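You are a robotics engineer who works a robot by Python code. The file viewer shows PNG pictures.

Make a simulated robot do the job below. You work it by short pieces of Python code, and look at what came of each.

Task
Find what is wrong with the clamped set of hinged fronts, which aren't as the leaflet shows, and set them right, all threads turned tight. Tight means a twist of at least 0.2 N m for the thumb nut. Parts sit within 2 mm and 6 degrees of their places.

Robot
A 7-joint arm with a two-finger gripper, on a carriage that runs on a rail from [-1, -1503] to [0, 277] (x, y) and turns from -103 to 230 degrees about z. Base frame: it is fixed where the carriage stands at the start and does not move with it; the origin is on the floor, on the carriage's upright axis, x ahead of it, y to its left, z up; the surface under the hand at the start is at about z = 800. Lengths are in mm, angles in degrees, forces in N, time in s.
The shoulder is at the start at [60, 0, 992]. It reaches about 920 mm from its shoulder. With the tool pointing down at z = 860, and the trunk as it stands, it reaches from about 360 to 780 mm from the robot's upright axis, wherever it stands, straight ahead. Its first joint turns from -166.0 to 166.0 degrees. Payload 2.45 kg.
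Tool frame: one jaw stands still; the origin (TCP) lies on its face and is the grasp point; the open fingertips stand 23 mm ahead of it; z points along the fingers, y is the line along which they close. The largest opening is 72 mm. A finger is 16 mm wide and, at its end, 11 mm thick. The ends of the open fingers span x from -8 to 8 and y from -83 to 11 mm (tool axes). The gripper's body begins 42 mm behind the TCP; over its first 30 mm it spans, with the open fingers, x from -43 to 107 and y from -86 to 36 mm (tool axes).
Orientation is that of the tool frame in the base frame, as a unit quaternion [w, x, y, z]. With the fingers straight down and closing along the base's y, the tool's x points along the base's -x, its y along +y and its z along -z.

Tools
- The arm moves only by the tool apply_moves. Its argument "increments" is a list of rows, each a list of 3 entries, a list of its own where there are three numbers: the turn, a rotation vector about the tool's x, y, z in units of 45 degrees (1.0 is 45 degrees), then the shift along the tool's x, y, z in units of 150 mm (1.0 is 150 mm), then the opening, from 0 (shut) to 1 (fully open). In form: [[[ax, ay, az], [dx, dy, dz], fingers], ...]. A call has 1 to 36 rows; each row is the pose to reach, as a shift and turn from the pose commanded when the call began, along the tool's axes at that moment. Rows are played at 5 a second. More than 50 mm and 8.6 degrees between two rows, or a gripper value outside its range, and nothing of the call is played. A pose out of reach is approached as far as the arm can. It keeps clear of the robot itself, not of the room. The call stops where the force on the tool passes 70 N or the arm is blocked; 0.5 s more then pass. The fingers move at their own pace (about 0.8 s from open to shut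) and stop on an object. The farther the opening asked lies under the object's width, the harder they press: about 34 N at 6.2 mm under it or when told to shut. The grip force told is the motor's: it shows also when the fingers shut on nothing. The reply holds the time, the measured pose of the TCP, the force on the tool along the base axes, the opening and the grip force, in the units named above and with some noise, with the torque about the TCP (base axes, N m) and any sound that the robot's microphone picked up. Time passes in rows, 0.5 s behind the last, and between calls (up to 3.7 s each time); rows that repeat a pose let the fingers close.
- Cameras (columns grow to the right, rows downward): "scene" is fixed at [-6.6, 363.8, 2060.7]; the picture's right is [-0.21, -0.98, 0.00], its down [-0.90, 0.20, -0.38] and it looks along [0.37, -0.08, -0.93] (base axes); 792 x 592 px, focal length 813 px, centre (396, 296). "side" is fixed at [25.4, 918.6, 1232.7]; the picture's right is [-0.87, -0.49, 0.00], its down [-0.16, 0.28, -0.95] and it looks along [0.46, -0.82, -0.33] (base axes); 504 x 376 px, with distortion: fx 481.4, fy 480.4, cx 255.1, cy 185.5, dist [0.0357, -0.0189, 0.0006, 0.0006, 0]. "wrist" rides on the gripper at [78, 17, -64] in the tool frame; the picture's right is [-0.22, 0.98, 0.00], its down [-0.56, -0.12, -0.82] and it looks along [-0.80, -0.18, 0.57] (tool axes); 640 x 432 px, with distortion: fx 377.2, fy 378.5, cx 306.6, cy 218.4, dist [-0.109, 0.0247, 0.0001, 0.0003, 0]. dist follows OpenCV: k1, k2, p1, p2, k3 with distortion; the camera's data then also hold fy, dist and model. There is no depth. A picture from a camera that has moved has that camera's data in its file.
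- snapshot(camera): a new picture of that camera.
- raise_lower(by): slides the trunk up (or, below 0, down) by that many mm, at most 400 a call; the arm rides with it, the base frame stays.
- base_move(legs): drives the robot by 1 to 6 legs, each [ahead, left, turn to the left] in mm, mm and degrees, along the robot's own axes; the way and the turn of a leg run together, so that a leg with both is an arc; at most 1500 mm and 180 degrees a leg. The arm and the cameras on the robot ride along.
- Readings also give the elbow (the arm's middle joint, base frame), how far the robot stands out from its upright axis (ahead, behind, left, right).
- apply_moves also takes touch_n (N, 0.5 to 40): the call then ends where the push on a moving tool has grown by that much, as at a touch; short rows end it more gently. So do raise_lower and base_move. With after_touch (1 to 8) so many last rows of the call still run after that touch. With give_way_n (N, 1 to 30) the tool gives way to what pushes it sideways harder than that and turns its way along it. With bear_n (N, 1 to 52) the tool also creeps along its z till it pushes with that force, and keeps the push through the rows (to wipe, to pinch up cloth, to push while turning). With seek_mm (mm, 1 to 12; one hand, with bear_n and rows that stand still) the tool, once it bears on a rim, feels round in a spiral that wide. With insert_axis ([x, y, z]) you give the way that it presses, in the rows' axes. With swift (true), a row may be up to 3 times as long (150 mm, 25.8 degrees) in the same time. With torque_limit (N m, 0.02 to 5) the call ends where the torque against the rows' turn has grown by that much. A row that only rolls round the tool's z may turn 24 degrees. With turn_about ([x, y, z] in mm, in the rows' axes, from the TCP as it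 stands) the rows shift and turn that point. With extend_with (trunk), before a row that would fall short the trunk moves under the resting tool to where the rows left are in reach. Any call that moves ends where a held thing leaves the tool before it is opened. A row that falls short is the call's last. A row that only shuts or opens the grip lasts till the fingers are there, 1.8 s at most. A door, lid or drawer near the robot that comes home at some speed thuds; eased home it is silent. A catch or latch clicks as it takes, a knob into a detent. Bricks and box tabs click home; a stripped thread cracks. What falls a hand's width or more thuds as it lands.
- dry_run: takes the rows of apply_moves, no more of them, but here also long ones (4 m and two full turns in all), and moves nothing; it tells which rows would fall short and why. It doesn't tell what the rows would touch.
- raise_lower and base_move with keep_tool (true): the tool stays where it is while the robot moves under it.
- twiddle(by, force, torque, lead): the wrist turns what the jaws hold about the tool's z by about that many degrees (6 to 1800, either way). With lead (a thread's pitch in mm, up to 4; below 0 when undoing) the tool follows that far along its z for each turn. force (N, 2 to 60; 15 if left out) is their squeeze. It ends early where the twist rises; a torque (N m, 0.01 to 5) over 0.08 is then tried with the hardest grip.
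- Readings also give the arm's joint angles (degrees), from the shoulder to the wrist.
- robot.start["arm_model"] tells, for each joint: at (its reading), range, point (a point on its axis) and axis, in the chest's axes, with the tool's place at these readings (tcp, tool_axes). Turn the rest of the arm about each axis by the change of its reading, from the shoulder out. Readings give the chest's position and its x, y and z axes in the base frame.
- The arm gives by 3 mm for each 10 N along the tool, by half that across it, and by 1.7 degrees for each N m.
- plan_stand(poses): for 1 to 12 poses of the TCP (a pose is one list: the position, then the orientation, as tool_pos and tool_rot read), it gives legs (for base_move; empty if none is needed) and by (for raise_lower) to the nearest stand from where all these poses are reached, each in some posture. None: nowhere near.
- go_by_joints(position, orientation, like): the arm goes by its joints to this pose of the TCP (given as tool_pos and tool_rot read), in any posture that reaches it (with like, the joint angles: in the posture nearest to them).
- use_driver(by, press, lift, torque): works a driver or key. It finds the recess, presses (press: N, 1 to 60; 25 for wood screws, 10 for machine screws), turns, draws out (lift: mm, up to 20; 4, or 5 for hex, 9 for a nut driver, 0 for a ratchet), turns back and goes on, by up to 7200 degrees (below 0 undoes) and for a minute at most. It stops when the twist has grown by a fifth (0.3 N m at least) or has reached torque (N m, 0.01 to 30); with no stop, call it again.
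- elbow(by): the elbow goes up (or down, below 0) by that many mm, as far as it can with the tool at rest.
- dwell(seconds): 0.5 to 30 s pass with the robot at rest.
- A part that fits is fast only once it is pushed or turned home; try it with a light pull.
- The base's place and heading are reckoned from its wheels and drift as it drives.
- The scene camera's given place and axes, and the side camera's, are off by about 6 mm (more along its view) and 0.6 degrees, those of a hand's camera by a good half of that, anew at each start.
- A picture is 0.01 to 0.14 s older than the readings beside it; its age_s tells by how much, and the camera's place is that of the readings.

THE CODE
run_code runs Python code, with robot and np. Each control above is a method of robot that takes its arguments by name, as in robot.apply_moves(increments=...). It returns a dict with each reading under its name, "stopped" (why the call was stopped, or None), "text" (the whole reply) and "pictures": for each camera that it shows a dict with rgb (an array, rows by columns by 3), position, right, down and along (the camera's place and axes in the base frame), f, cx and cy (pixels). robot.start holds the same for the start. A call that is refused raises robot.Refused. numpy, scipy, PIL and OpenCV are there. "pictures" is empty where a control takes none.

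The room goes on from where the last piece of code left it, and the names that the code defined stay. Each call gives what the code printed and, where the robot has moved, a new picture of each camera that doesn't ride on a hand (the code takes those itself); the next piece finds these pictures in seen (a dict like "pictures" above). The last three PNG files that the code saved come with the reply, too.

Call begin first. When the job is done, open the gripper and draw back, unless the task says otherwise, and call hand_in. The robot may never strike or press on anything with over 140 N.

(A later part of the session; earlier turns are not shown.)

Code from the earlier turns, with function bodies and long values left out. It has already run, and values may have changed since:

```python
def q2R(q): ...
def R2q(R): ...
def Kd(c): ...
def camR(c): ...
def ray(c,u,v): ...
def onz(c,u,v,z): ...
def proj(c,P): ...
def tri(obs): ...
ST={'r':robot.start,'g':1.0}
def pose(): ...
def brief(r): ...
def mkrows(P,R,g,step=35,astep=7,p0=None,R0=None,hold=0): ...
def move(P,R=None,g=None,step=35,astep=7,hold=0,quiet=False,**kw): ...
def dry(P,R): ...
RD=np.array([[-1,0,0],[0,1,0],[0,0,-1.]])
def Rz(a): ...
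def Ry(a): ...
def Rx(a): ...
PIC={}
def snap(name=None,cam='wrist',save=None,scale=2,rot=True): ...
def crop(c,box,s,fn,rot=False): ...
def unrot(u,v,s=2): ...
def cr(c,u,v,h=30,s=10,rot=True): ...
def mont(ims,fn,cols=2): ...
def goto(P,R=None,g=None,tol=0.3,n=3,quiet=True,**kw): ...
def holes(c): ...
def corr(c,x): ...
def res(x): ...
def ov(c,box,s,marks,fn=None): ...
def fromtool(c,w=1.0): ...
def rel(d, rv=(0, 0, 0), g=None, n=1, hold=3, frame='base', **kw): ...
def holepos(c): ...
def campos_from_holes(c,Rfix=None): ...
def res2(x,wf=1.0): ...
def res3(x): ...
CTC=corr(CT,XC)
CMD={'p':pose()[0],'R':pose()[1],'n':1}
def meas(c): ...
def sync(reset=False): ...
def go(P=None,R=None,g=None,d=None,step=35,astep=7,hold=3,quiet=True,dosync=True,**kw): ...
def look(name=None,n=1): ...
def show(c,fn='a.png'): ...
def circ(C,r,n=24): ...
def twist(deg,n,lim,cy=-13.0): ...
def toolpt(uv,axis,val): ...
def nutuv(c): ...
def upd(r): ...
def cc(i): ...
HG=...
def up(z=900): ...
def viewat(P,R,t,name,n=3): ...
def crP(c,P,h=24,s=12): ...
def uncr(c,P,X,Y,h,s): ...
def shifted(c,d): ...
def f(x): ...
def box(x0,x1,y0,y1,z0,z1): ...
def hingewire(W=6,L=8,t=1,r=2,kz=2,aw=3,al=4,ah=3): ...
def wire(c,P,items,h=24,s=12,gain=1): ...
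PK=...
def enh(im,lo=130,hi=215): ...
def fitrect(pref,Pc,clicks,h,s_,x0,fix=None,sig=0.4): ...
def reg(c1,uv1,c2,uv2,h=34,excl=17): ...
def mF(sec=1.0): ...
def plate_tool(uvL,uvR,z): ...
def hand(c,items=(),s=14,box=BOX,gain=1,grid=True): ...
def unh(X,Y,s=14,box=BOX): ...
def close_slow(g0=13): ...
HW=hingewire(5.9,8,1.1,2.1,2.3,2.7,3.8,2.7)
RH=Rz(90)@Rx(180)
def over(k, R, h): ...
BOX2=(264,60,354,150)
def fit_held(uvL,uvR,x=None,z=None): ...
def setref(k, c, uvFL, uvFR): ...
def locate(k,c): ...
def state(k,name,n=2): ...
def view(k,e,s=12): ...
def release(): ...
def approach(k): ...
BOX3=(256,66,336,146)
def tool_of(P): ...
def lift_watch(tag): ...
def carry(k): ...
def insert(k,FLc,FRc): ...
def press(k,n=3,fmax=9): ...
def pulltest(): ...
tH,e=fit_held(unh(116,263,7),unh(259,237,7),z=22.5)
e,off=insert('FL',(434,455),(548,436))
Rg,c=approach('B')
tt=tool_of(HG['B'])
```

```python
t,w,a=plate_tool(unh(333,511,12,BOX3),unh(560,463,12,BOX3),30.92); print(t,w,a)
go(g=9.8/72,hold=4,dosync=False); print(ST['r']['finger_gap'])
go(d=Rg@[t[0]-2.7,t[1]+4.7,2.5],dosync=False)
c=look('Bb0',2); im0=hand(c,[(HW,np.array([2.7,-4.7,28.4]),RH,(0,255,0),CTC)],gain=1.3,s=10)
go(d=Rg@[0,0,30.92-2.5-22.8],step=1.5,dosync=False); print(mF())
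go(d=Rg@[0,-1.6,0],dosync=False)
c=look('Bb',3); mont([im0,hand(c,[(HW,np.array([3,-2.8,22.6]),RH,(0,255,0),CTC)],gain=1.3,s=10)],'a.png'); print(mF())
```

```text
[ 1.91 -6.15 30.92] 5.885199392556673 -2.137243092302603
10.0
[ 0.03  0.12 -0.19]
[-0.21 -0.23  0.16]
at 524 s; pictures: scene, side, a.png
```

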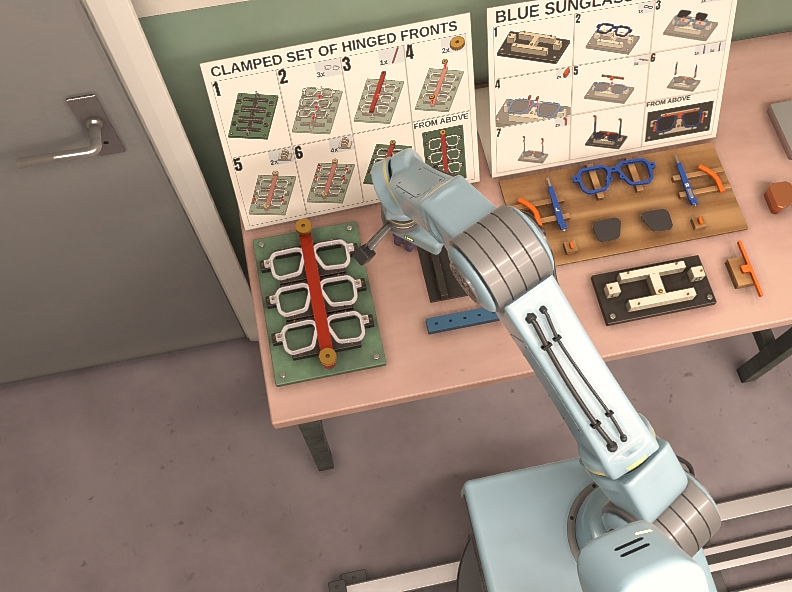

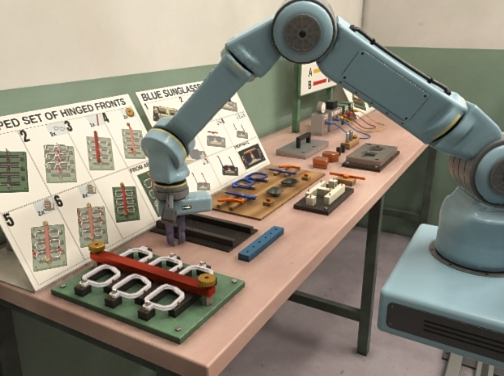

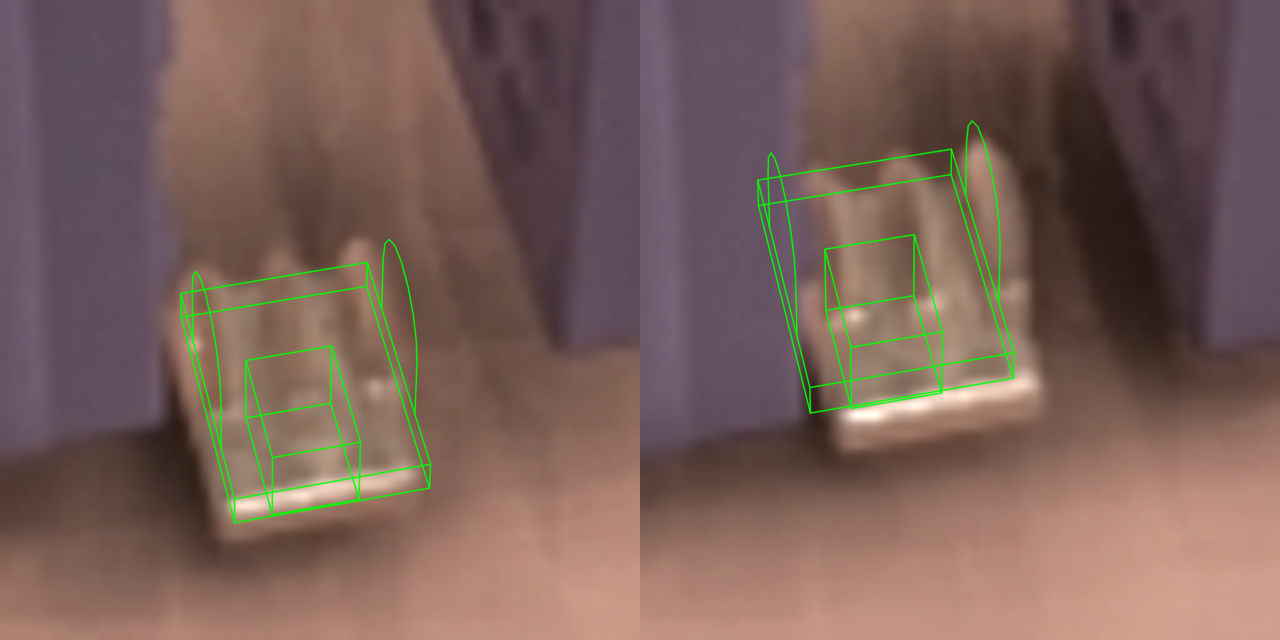

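```python
close_slow(10); lift_watch('B')
```

```text
t 526.8 pos [598.3, 219.7, 828.4] rot [0.0, 0.354, 0.935, -0.001] F [-0.5, -0.3, 0.5] T [0.0, -0.03, -0.01] gap 6.2 gf 33.3 stop None
1 [-0.06 -0.07  0.11] 6.2 32.8
1 [ 0.17  0.34 -0.22] 6.2 32.9
1 [0.31 0.04 0.01] 6.2 33.3
2 [-0.14 -0.12 -0.37] 6.2 32.7
7 [-0.16 -0.11  0.06] 6.2 32.8
at 539 s; pictures: scene, side, a.png
```

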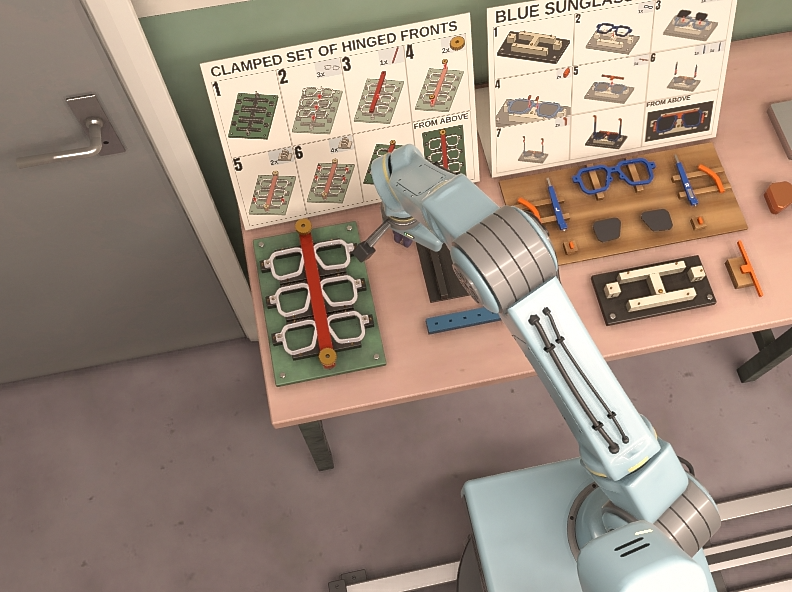

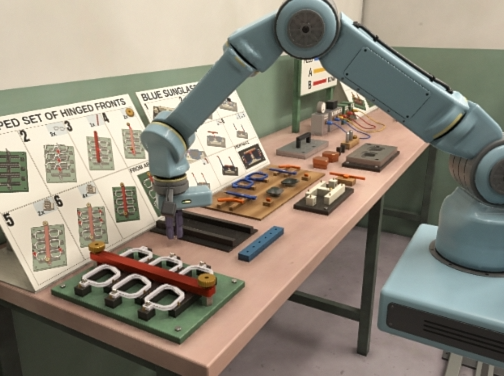

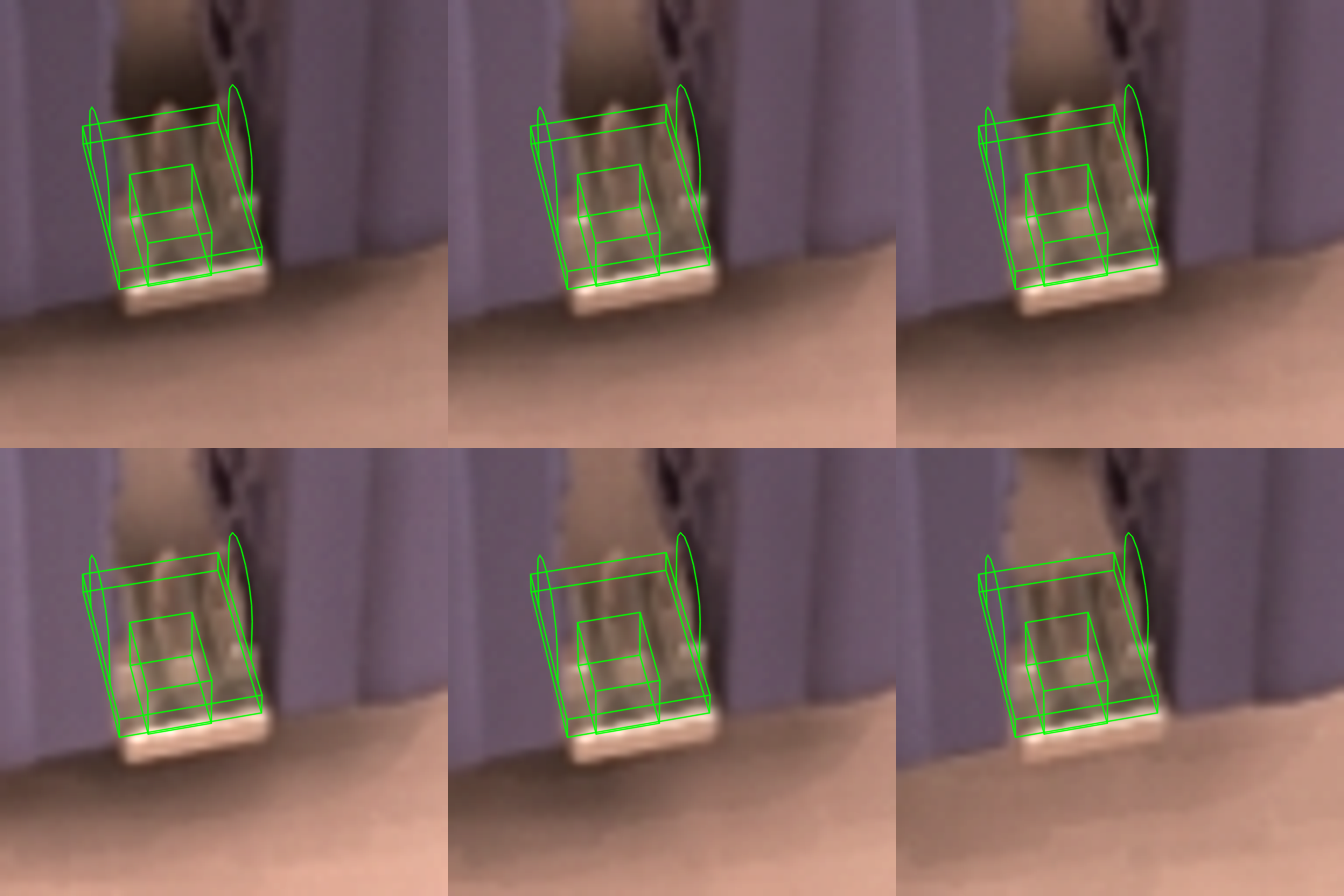

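```python
tH,e=fit_held(unh(123,293,7),unh(268,268,7),z=23.0); print(tH,e)
c=carry('FR')
```

```text
[ 3.81 -2.85 23.  ] [-0.11  0.02  0.11 -0.02 -0.  ]
t 550.1 pos [593.6, 314.1, 864.3] rot [-0.002, -0.706, 0.708, -0.001] F [-0.9, 0.1, -0.3] T [0.05, -0.04, -0.02] gap 6.2 gf 33.1 stop None
at 550 s; pictures: scene, side, a.png
```

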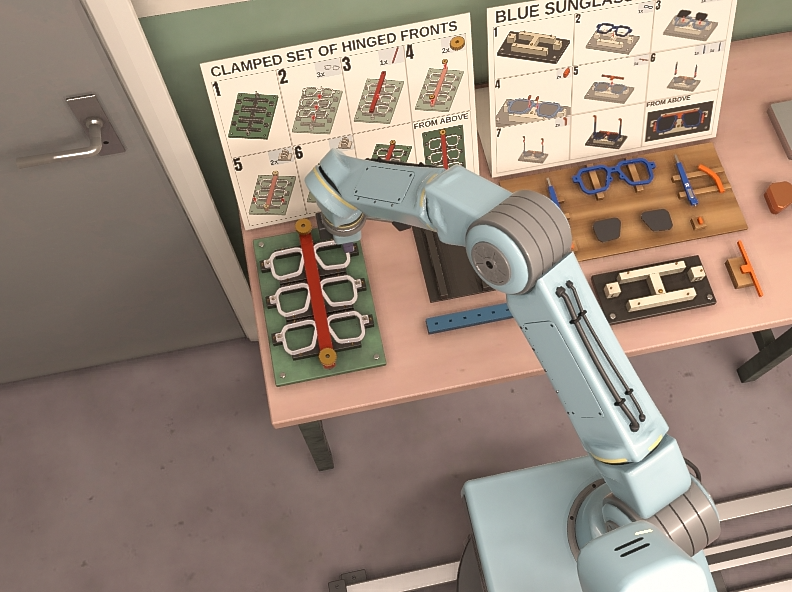

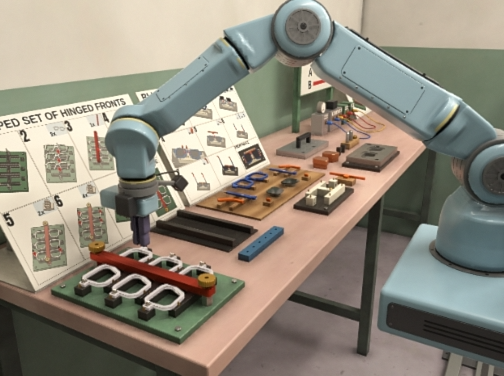

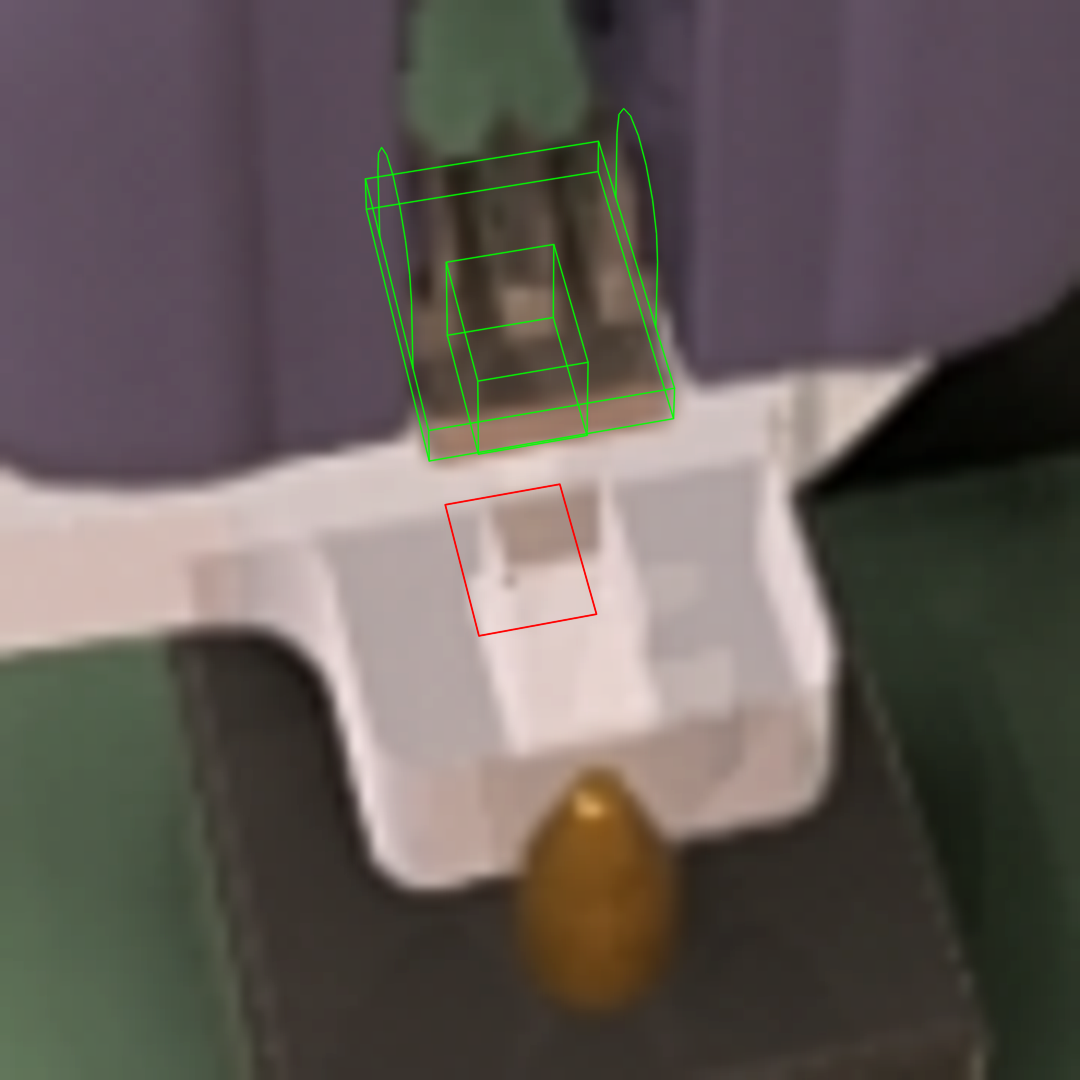

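```python
e,off=insert('FR',(488,505),(601,484))
```

```text
ref shift [-1.07  0.25] [ 0.06  0.02 -0.06 -0.02]
FRs anchor-pocket [-1.16  0.16  6.98] shift [-1.08  0.22] fit 0.008
FRs anchor-pocket [0.3  0.3  3.01] shift [-0.87  0.7 ] fit 0.069
FRs0 anchor-pocket [0.25 0.36 2.01] shift [-0.78  0.89] fit 0.085
   F [0.33 0.32 0.08] 6.2
FRs1 anchor-pocket [ 0.03 -0.58  1.02] shift [-0.79  0.67] fit 0.126
   F [ 0.28  0.16 -0.08] 6.2
FRs2 anchor-pocket [0.25 0.38 0.01] shift [-0.91  1.03] fit 0.122
   F [ 0.34 -0.13 -0.03] 6.2
FRs3 anchor-pocket [ 0.25  0.39 -0.99] shift [-0.39  0.85] fit 0.155
   F [-0.02 -0.06  0.24] 6.2
FRs4 anchor-pocket [ 0.24  0.43 -1.99] shift [-0.52  1.  ] fit 0.194
   F [-0.24 -0.19 -0.06] 6.2
FRs5 anchor-pocket [ 0.27  0.78 -2.99] shift [-0.49  1.35] fit 0.213
   F [ 0.24 -0.13  1.7 ] 6.2
EXTRA {'heard': 'snap'}
FRs6 anchor-pocket [ 0.31  1.41 -3.98] shift [-0.4   2.02] fit 0.232
   F [-0.41 -0.4   4.68] 6.2
at 565 s; pictures: scene, side, a.png
```

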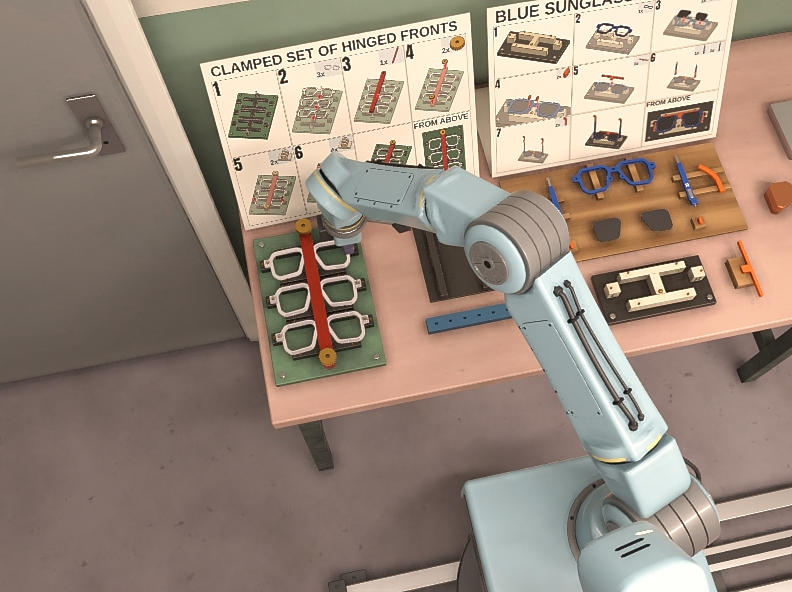

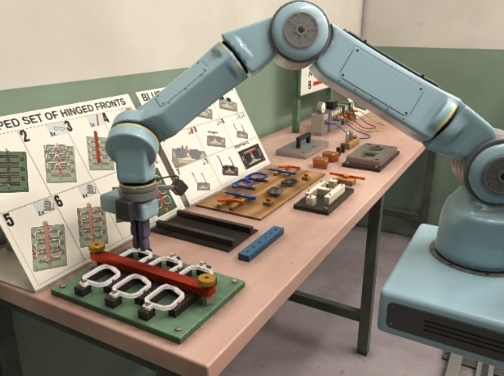

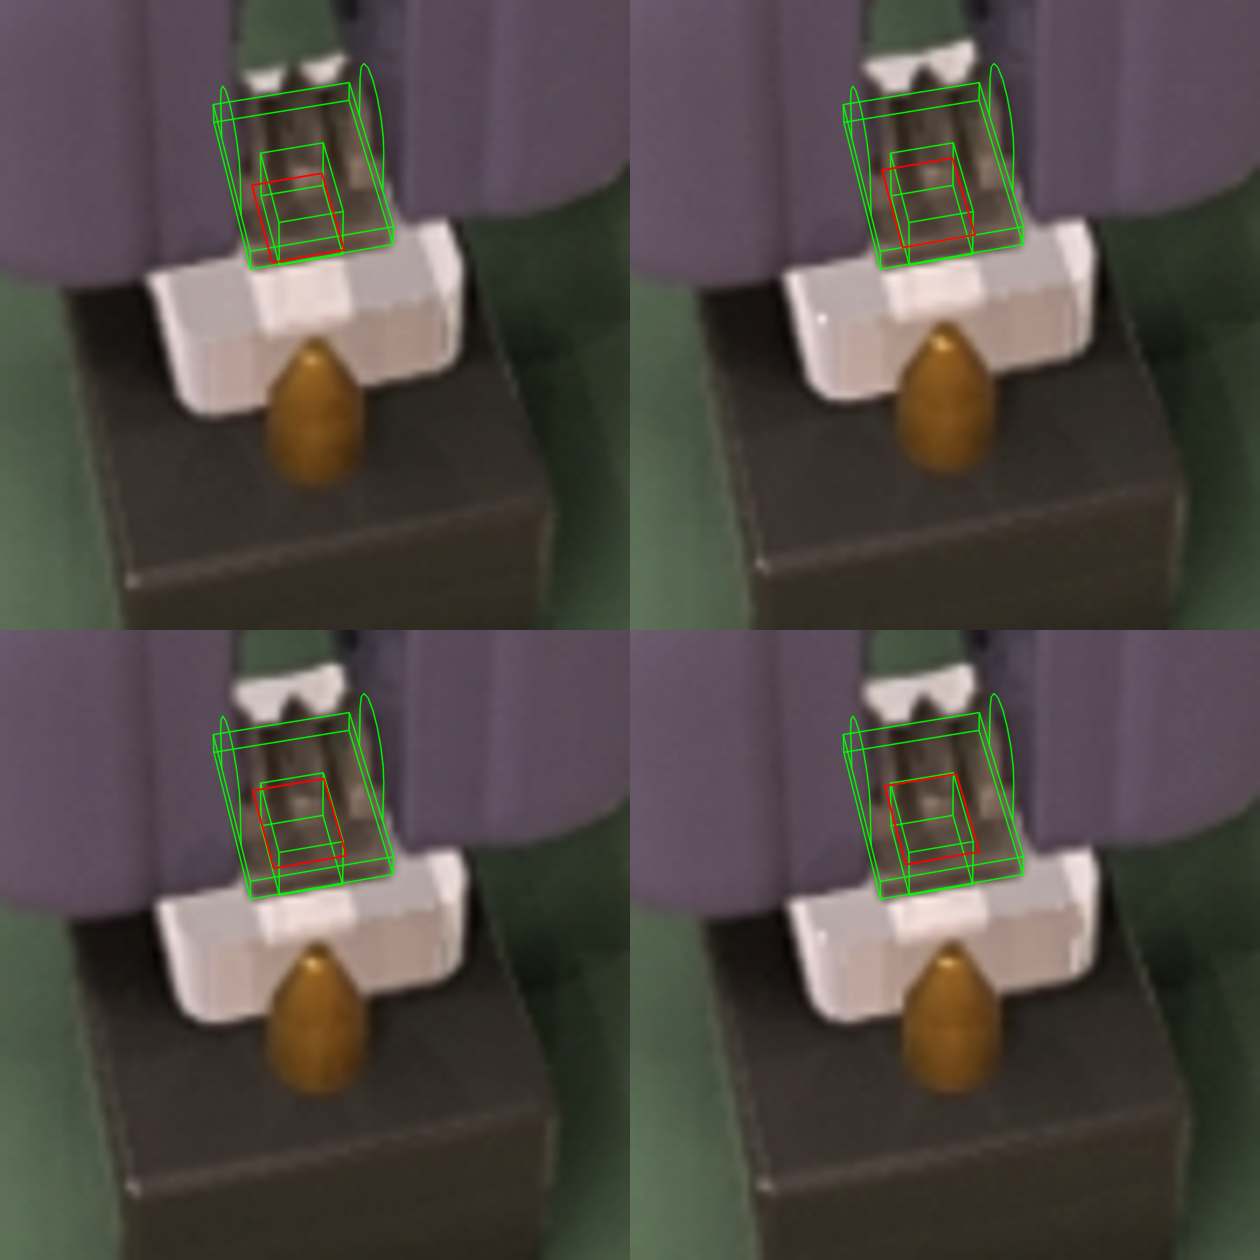

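```python
z0=CMD['p'][2]
for i in range(4):
    go(d=[0,0,1.0],dosync=False); F=mF(); print('up',i+1,F)
    if F[2]<-1.0: break
go(d=[-1.1,0,-1.2],dosync=False); print(mF())
c=look('FRn',2); im1=hand(c,s=7,box=BOX2,gain=1.2)
go(d=[0,0,-1.0],dosync=False); print(mF())
release(); go(g=0.4)
c=viewat(PK['FR'],Rz(90)@RD,(15,-10,42),'FRd0')
mont([im1,crP(c,PK['FR'],35,9),crP(PIC['MRd0'],PK['MR'],35,9),crP(PIC['NR0'],PK['NR'],35,9)],'a.png')
```

```text
up 1 [ 0.12 -0.08  3.  ]
up 2 [0.12 0.02 0.03]
up 3 [-0.59 -0.23 -2.31]
[ 0.51 -0.44 -0.19]
[ 0.35 -0.05  2.56]
at 580 s; pictures: scene, side, a.png
```

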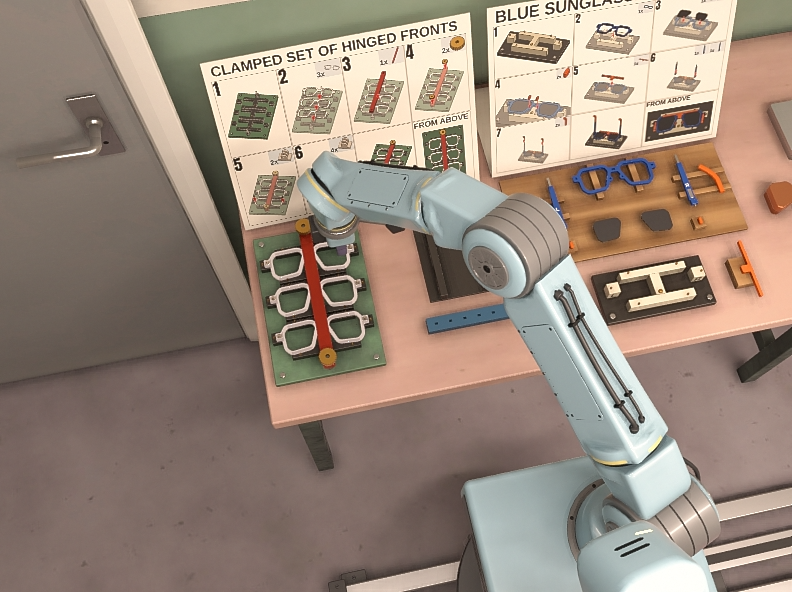

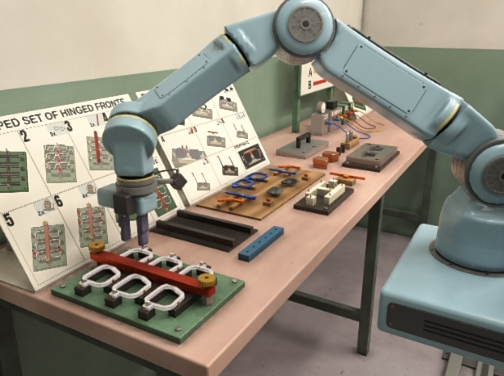

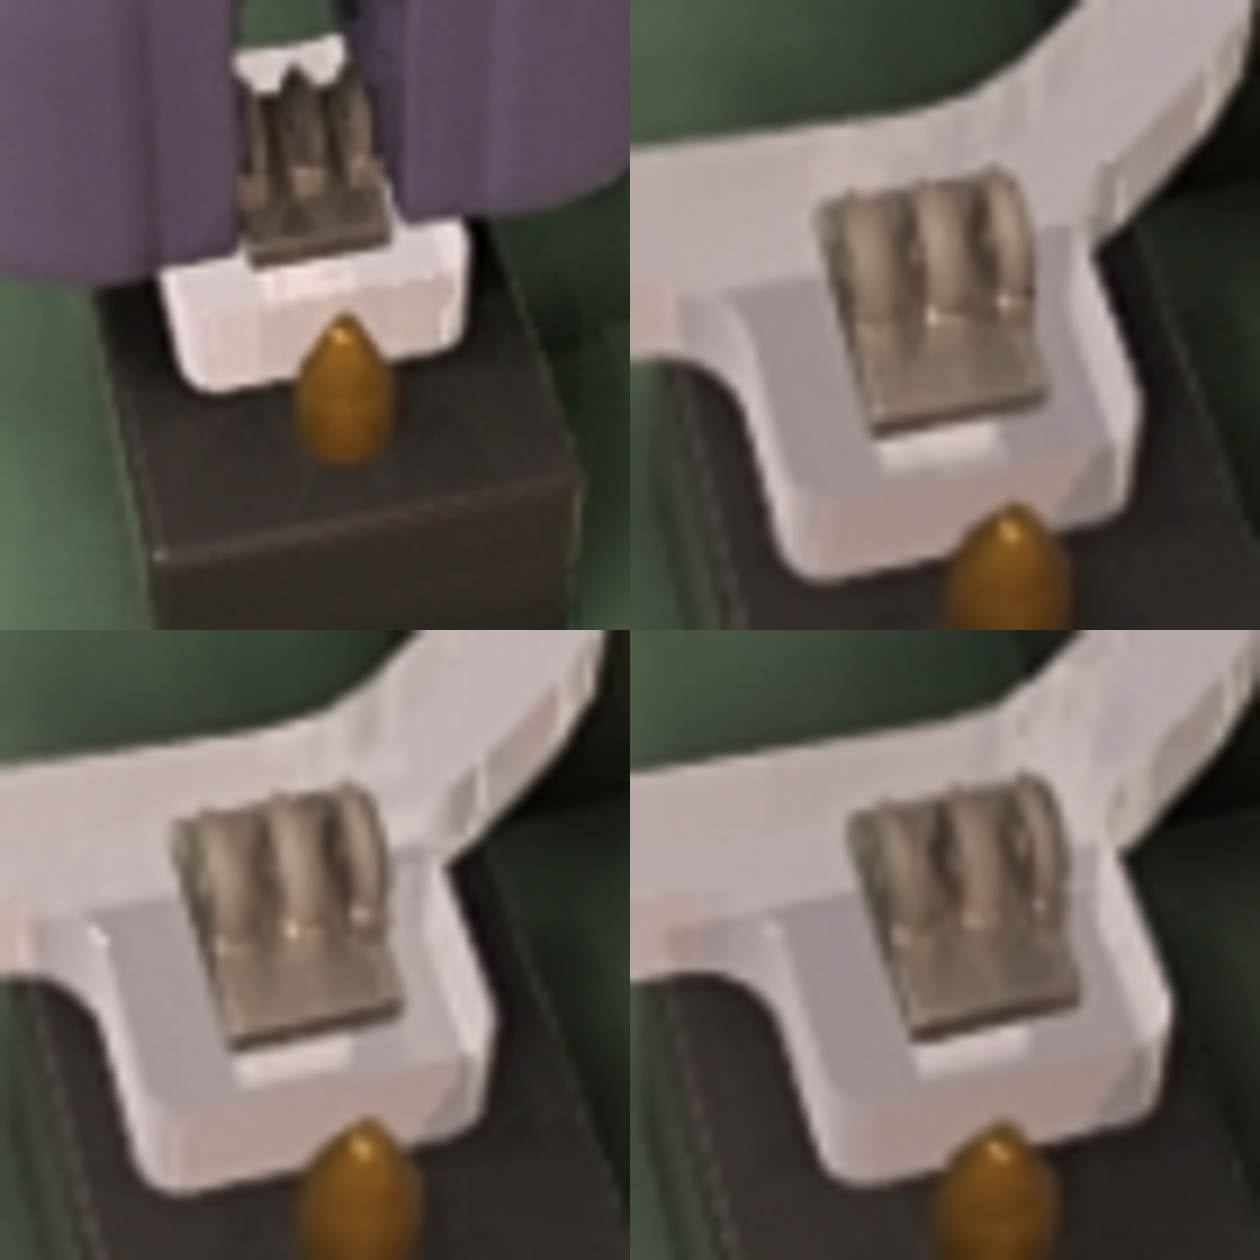

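```python
def around(k):
    Rp=Rz(-90 if k[1]=='L' else 90)@RD
    P=PK[k]+[0,0,1.39]
    go(P-Rp@[3,-6.3,45],Rp,g=13/72,hold=2)
    go(P-Rp@[3,-6.3,31],Rp,hold=4,step=8)
    c=look(k+'t',3); tt=tool_of(P); print(tt)
    hand(c,[(HW,tt,RH,(0,255,0),CTC)],gain=1.3,s=12,box=BOX3).save('a.png'); return Rp,tt
Rp,tt=around('NR')
```

```text
[ 2.98 -6.35 31.08]
at 583 s; pictures: scene, side, a.png
```

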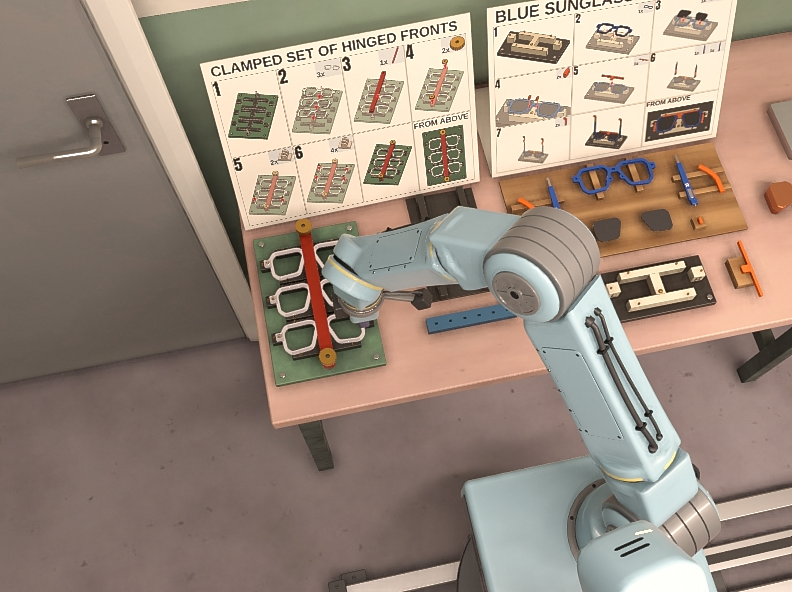

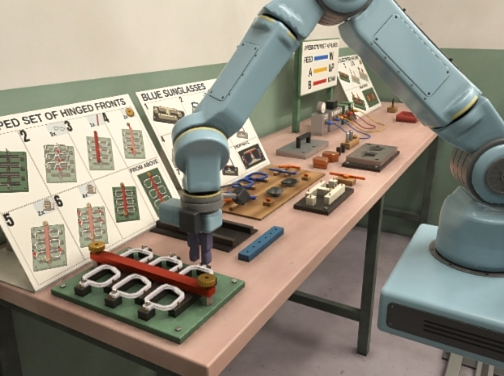

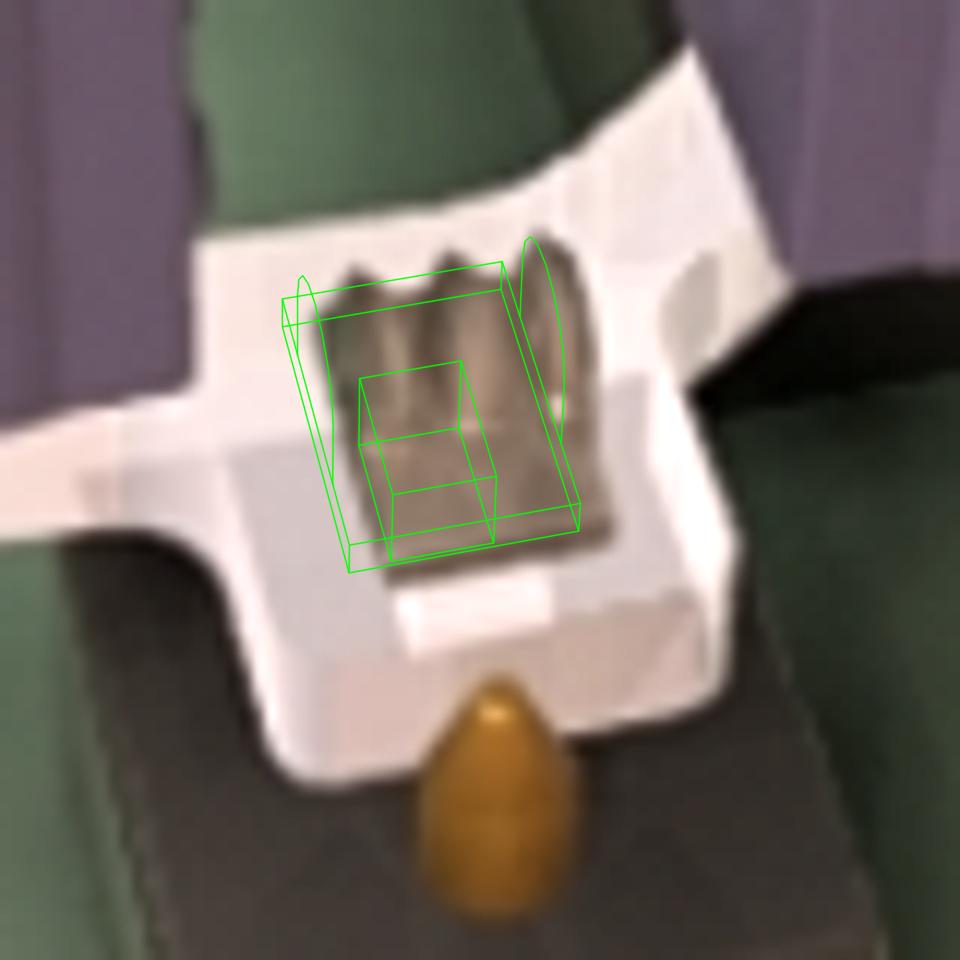

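```python
def test(Rp,tt,L,R):
    t,w,a=plate_tool(unh(*L,12,BOX3),unh(*R,12,BOX3),tt[2]); print(t,w,a)
    go(d=Rp@[t[0]-3,t[1]+4.8,tt[2]-23.5],step=3,dosync=False)
    go(d=Rp@[0,-2.0,0],dosync=False); print('beside',mF())
    W=[(HW,np.array([3,-2.8,23.5]),RH,(0,255,0),CTC)]
    ims=[hand(look(None,2),W,s=7,box=BOX2)]
    close_slow(); print('shut',mF())
    z0=CMD['p'][2]
    for i in range(3):
        go(d=[0,0,-1.0],dosync=False); F=mF(); print('down',F)
        if F[2]>4.5: break
    ims.append(hand(look(None,2),W,s=7,box=BOX2))
    for i in range(6):
        go(d=[0,0,1.0],dosync=False); F=mF(); print('up',F)
        if F[2]<-1.0: break
    ims.append(hand(look(None,2),W,s=7,box=BOX2))
    go([*CMD['p'][:2],z0-1.0],dosync=False); print('back',mF())
    release(); ims.append(hand(look(None,2),s=7,box=BOX2))
    mont(ims,'b.png')
test(Rp,tt,(382,562),(612,520))
up(905); go([520,420,905],Rz(-20)@RD,hold=0); go([530,445,905],Rz(-90)@RD,hold=0)
Rp,tt=around('ML')
```

```text
[ 3.67 -7.01 31.08] 5.862180612566383 -0.01456067657295562
beside [-1.52 -0.42  0.11]
t 590.2 pos [463.0, 312.1, 855.7] rot [0.001, -0.707, 0.708, 0.001] F [0.5, -1.1, 0.4] T [0.0, 0.0, 0.04] gap 6.1 gf 33.1 stop None
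shut [-0.03 -0.34 -0.29]
down [-0.13 -0.18  2.58]
down [-0.37 -0.26  7.24]
up [-0.13 -0.47  4.74]
up [-0.34  0.35  2.96]
up [-0.36  0.09  0.01]
up [-0.37 -0.46 -2.67]
back [-0.62 -0.56  3.91]
[ 3.1  -6.42 31.1 ]
at 618 s; pictures: scene, side, b.png, a.png
```

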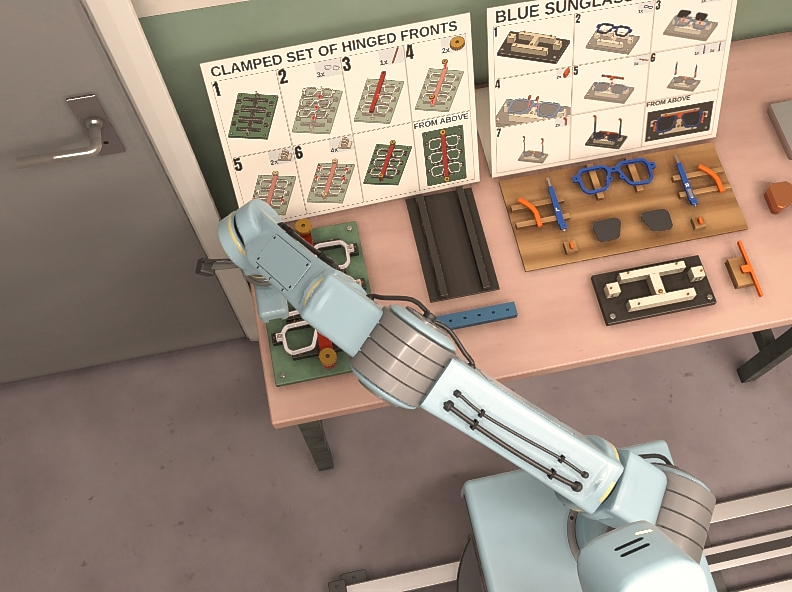

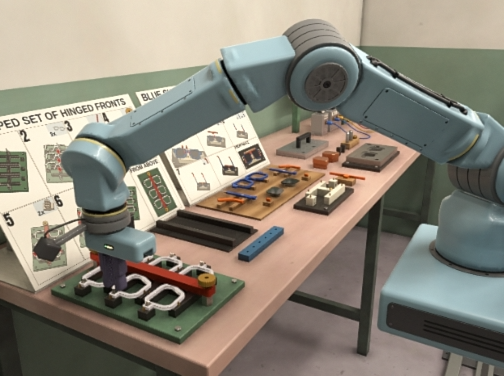

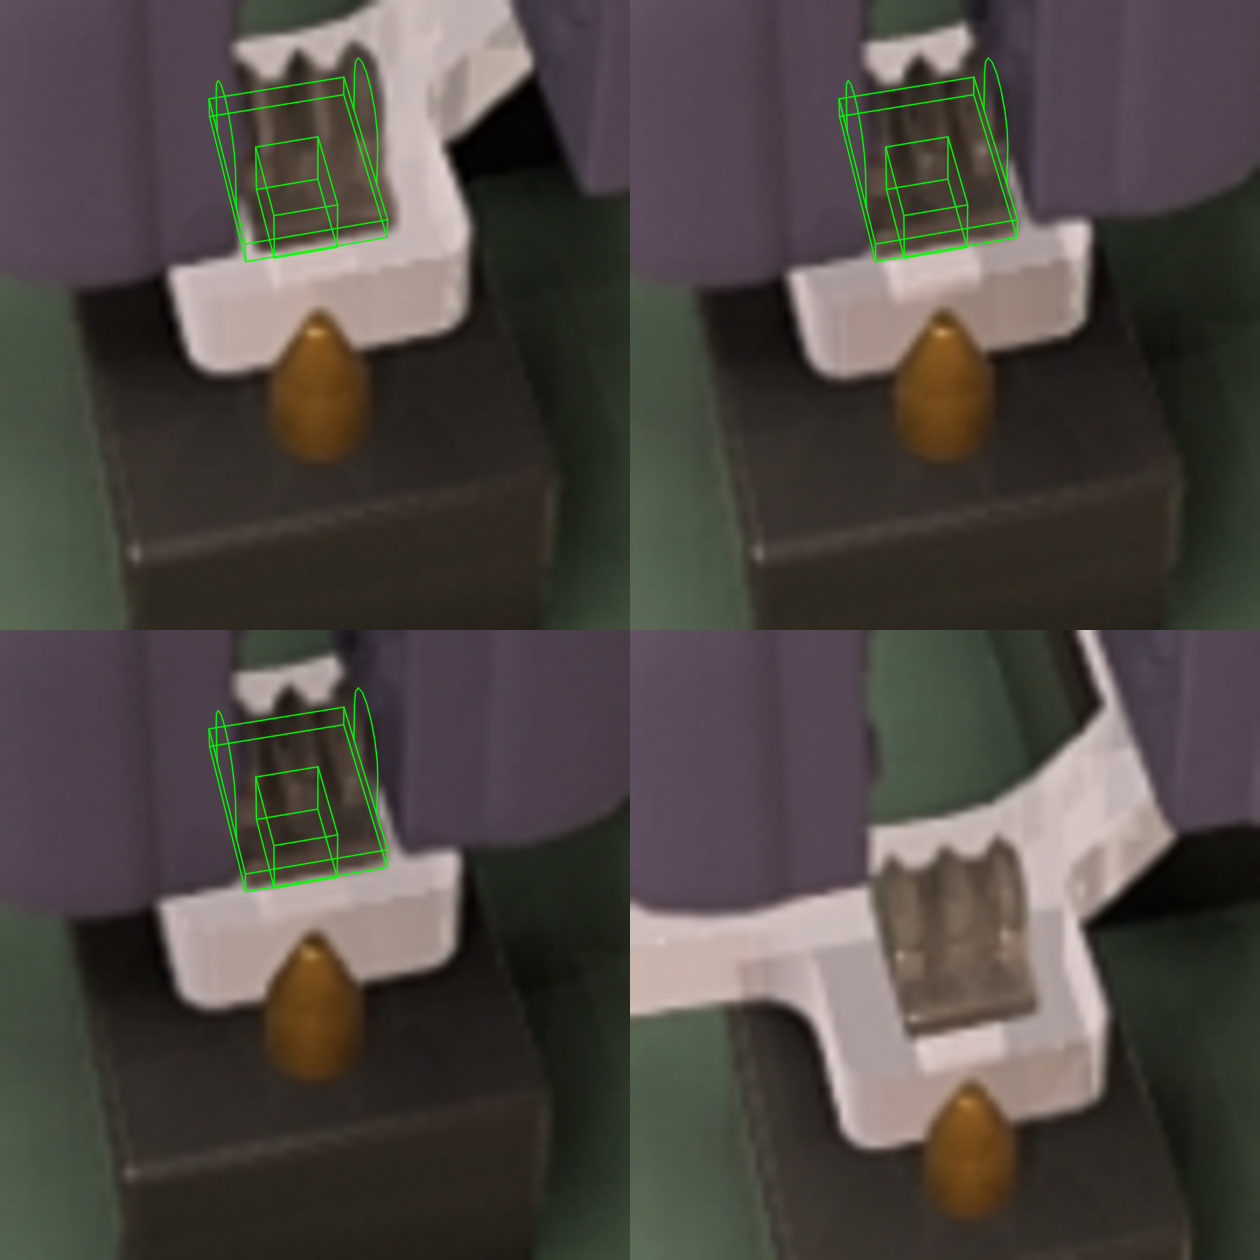

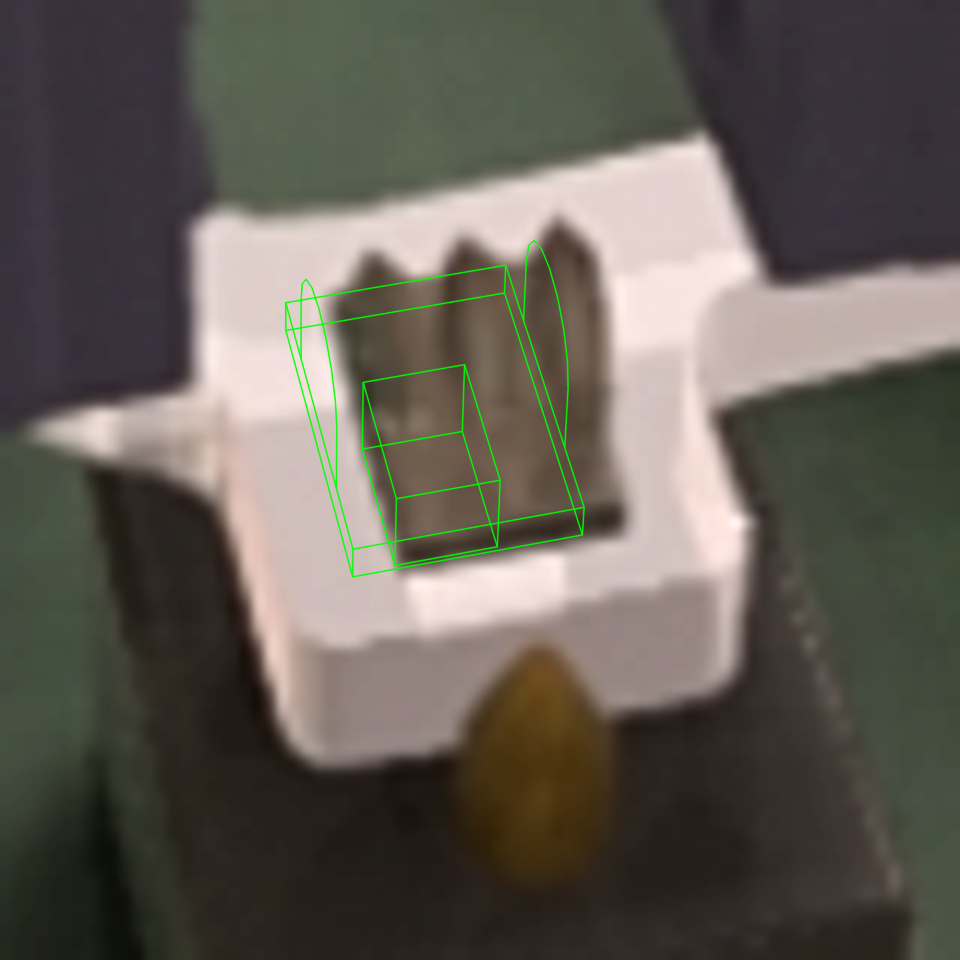

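```python
def test(Rp,tt,L,R,ylat=3.2,recentre=0):
    t,w,a=plate_tool(unh(*L,12,BOX3),unh(*R,12,BOX3),tt[2]); print(t,w,a)
    go(d=Rp@[t[0]-3,t[1]+4.8,tt[2]-23.7],step=3,dosync=False)
    go(d=Rp@[0,ylat-4.8,0],dosync=False,step=0.5); print('beside',mF())
    W=[(HW,np.array([3,-2.8,23.5]),RH,(0,255,0),CTC)]
    ims=[hand(look(None,2),W,s=7,box=BOX2)]
    close_slow(); print('shut',mF())
    z0=CMD['p'][2]
    for i in range(3):
        go(d=[0,0,-1.0],dosync=False); F=mF(); print('down',F)
        if F[2]>4.0: break
    ims.append(hand(look(None,2),W,s=7,box=BOX2))
    for i in range(6):
        go(d=[0,0,1.0],dosync=False); F=mF(); print('up',F)
        if F[2]<-1.0: break
    go([*CMD['p'][:2],z0],dosync=False); print('back',mF())
    ims.append(hand(look(None,2),W,s=7,box=BOX2))
    mont(ims,'b.png')
test(Rp,tt,(395,543),(623,503))
```

```text
[ 3.18 -7.44 31.1 ] 5.826621550021041 0.4328284468076061
beside [ 0.17 -0.02  0.15]
t 625.5 pos [533.1, 445.6, 854.9] rot [0.001, 0.707, 0.707, -0.001] F [-0.1, 0.2, 0.3] T [-0.01, -0.03, 0.0] gap 5.9 gf 33.2 stop None
shut [ 0.06  0.2  -0.08]
down [0.18 0.18 2.63]
down [ 0.21 -0.01  4.73]
up [0.36 0.4  3.03]
up [-0.31 -0.03 -0.06]
up [-0.35 -0.05  0.09]
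up [-0.24 -0.49 -3.43]
back [-0.01 -0.04  0.07]
at 640 s; pictures: scene, side, b.png
```

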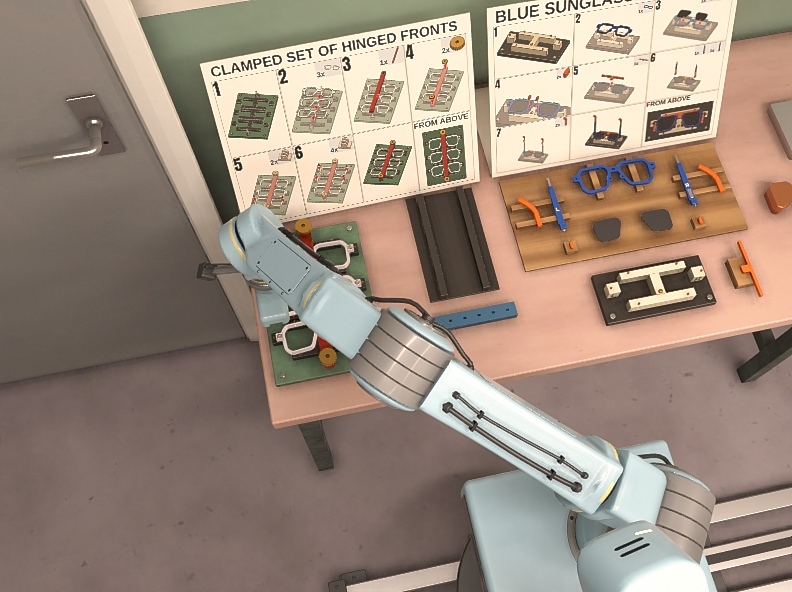

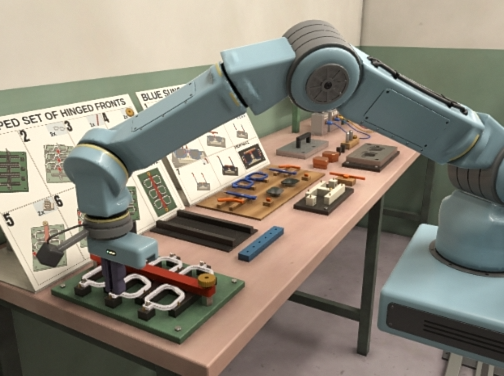

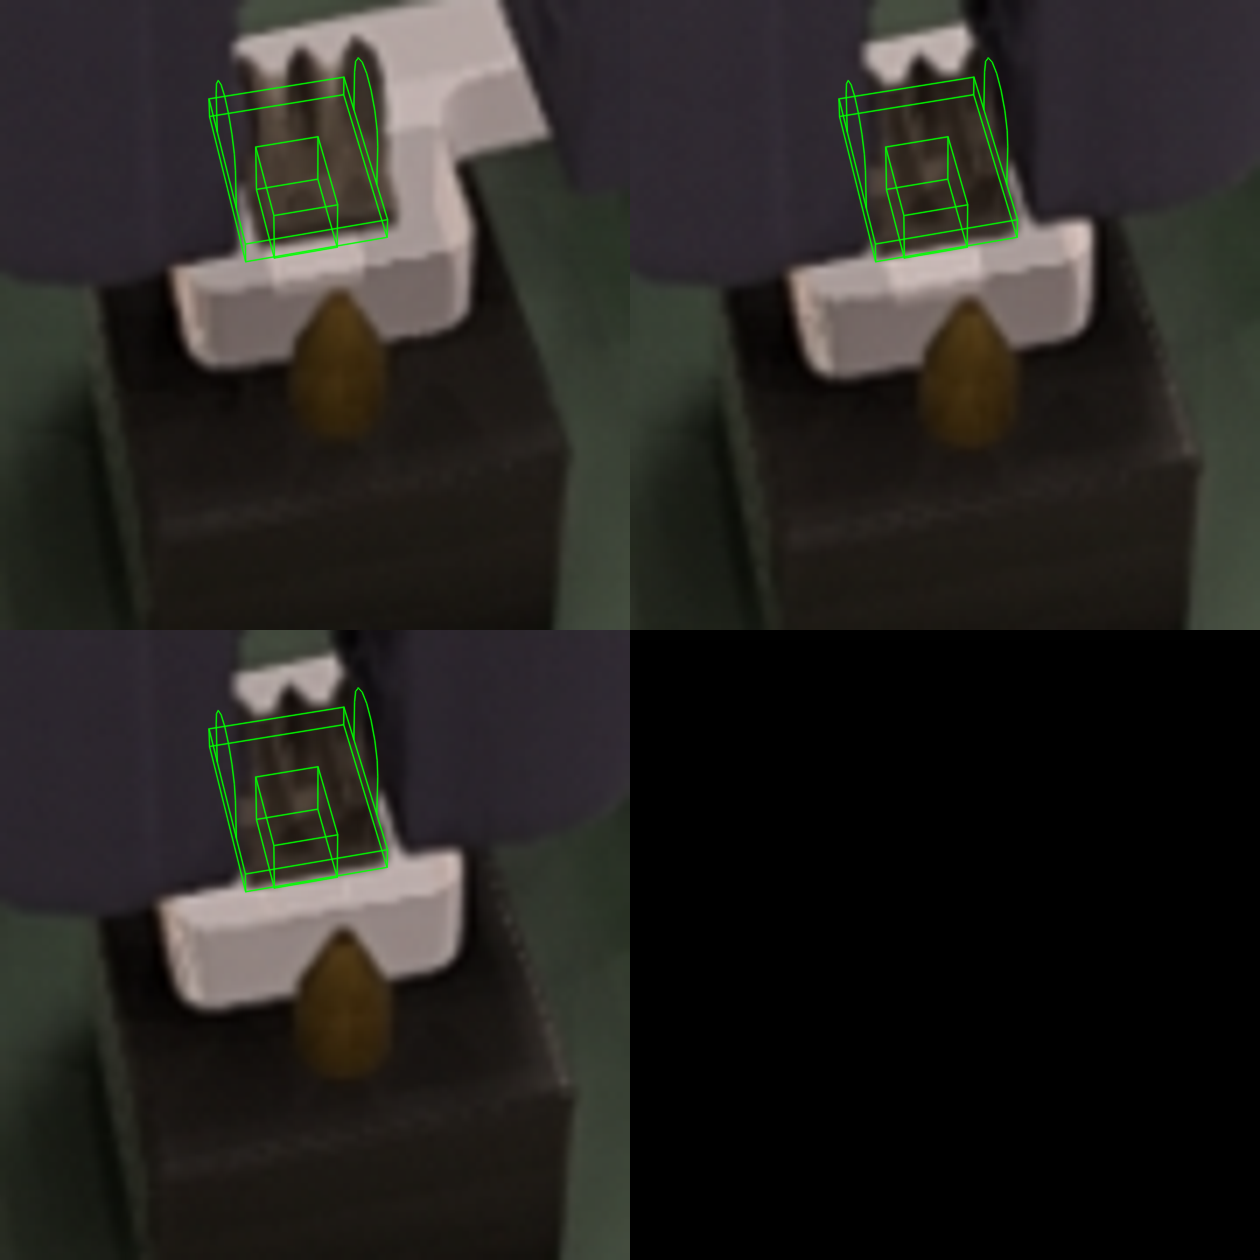

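```python
go(d=[0,0,-0.8],dosync=False); print(mF())
release()
Rp,tt=around('NL')
```

```text
[0.27 0.17 2.52]
[ 2.88 -6.3  30.95]
at 648 s; pictures: scene, side, a.png
```

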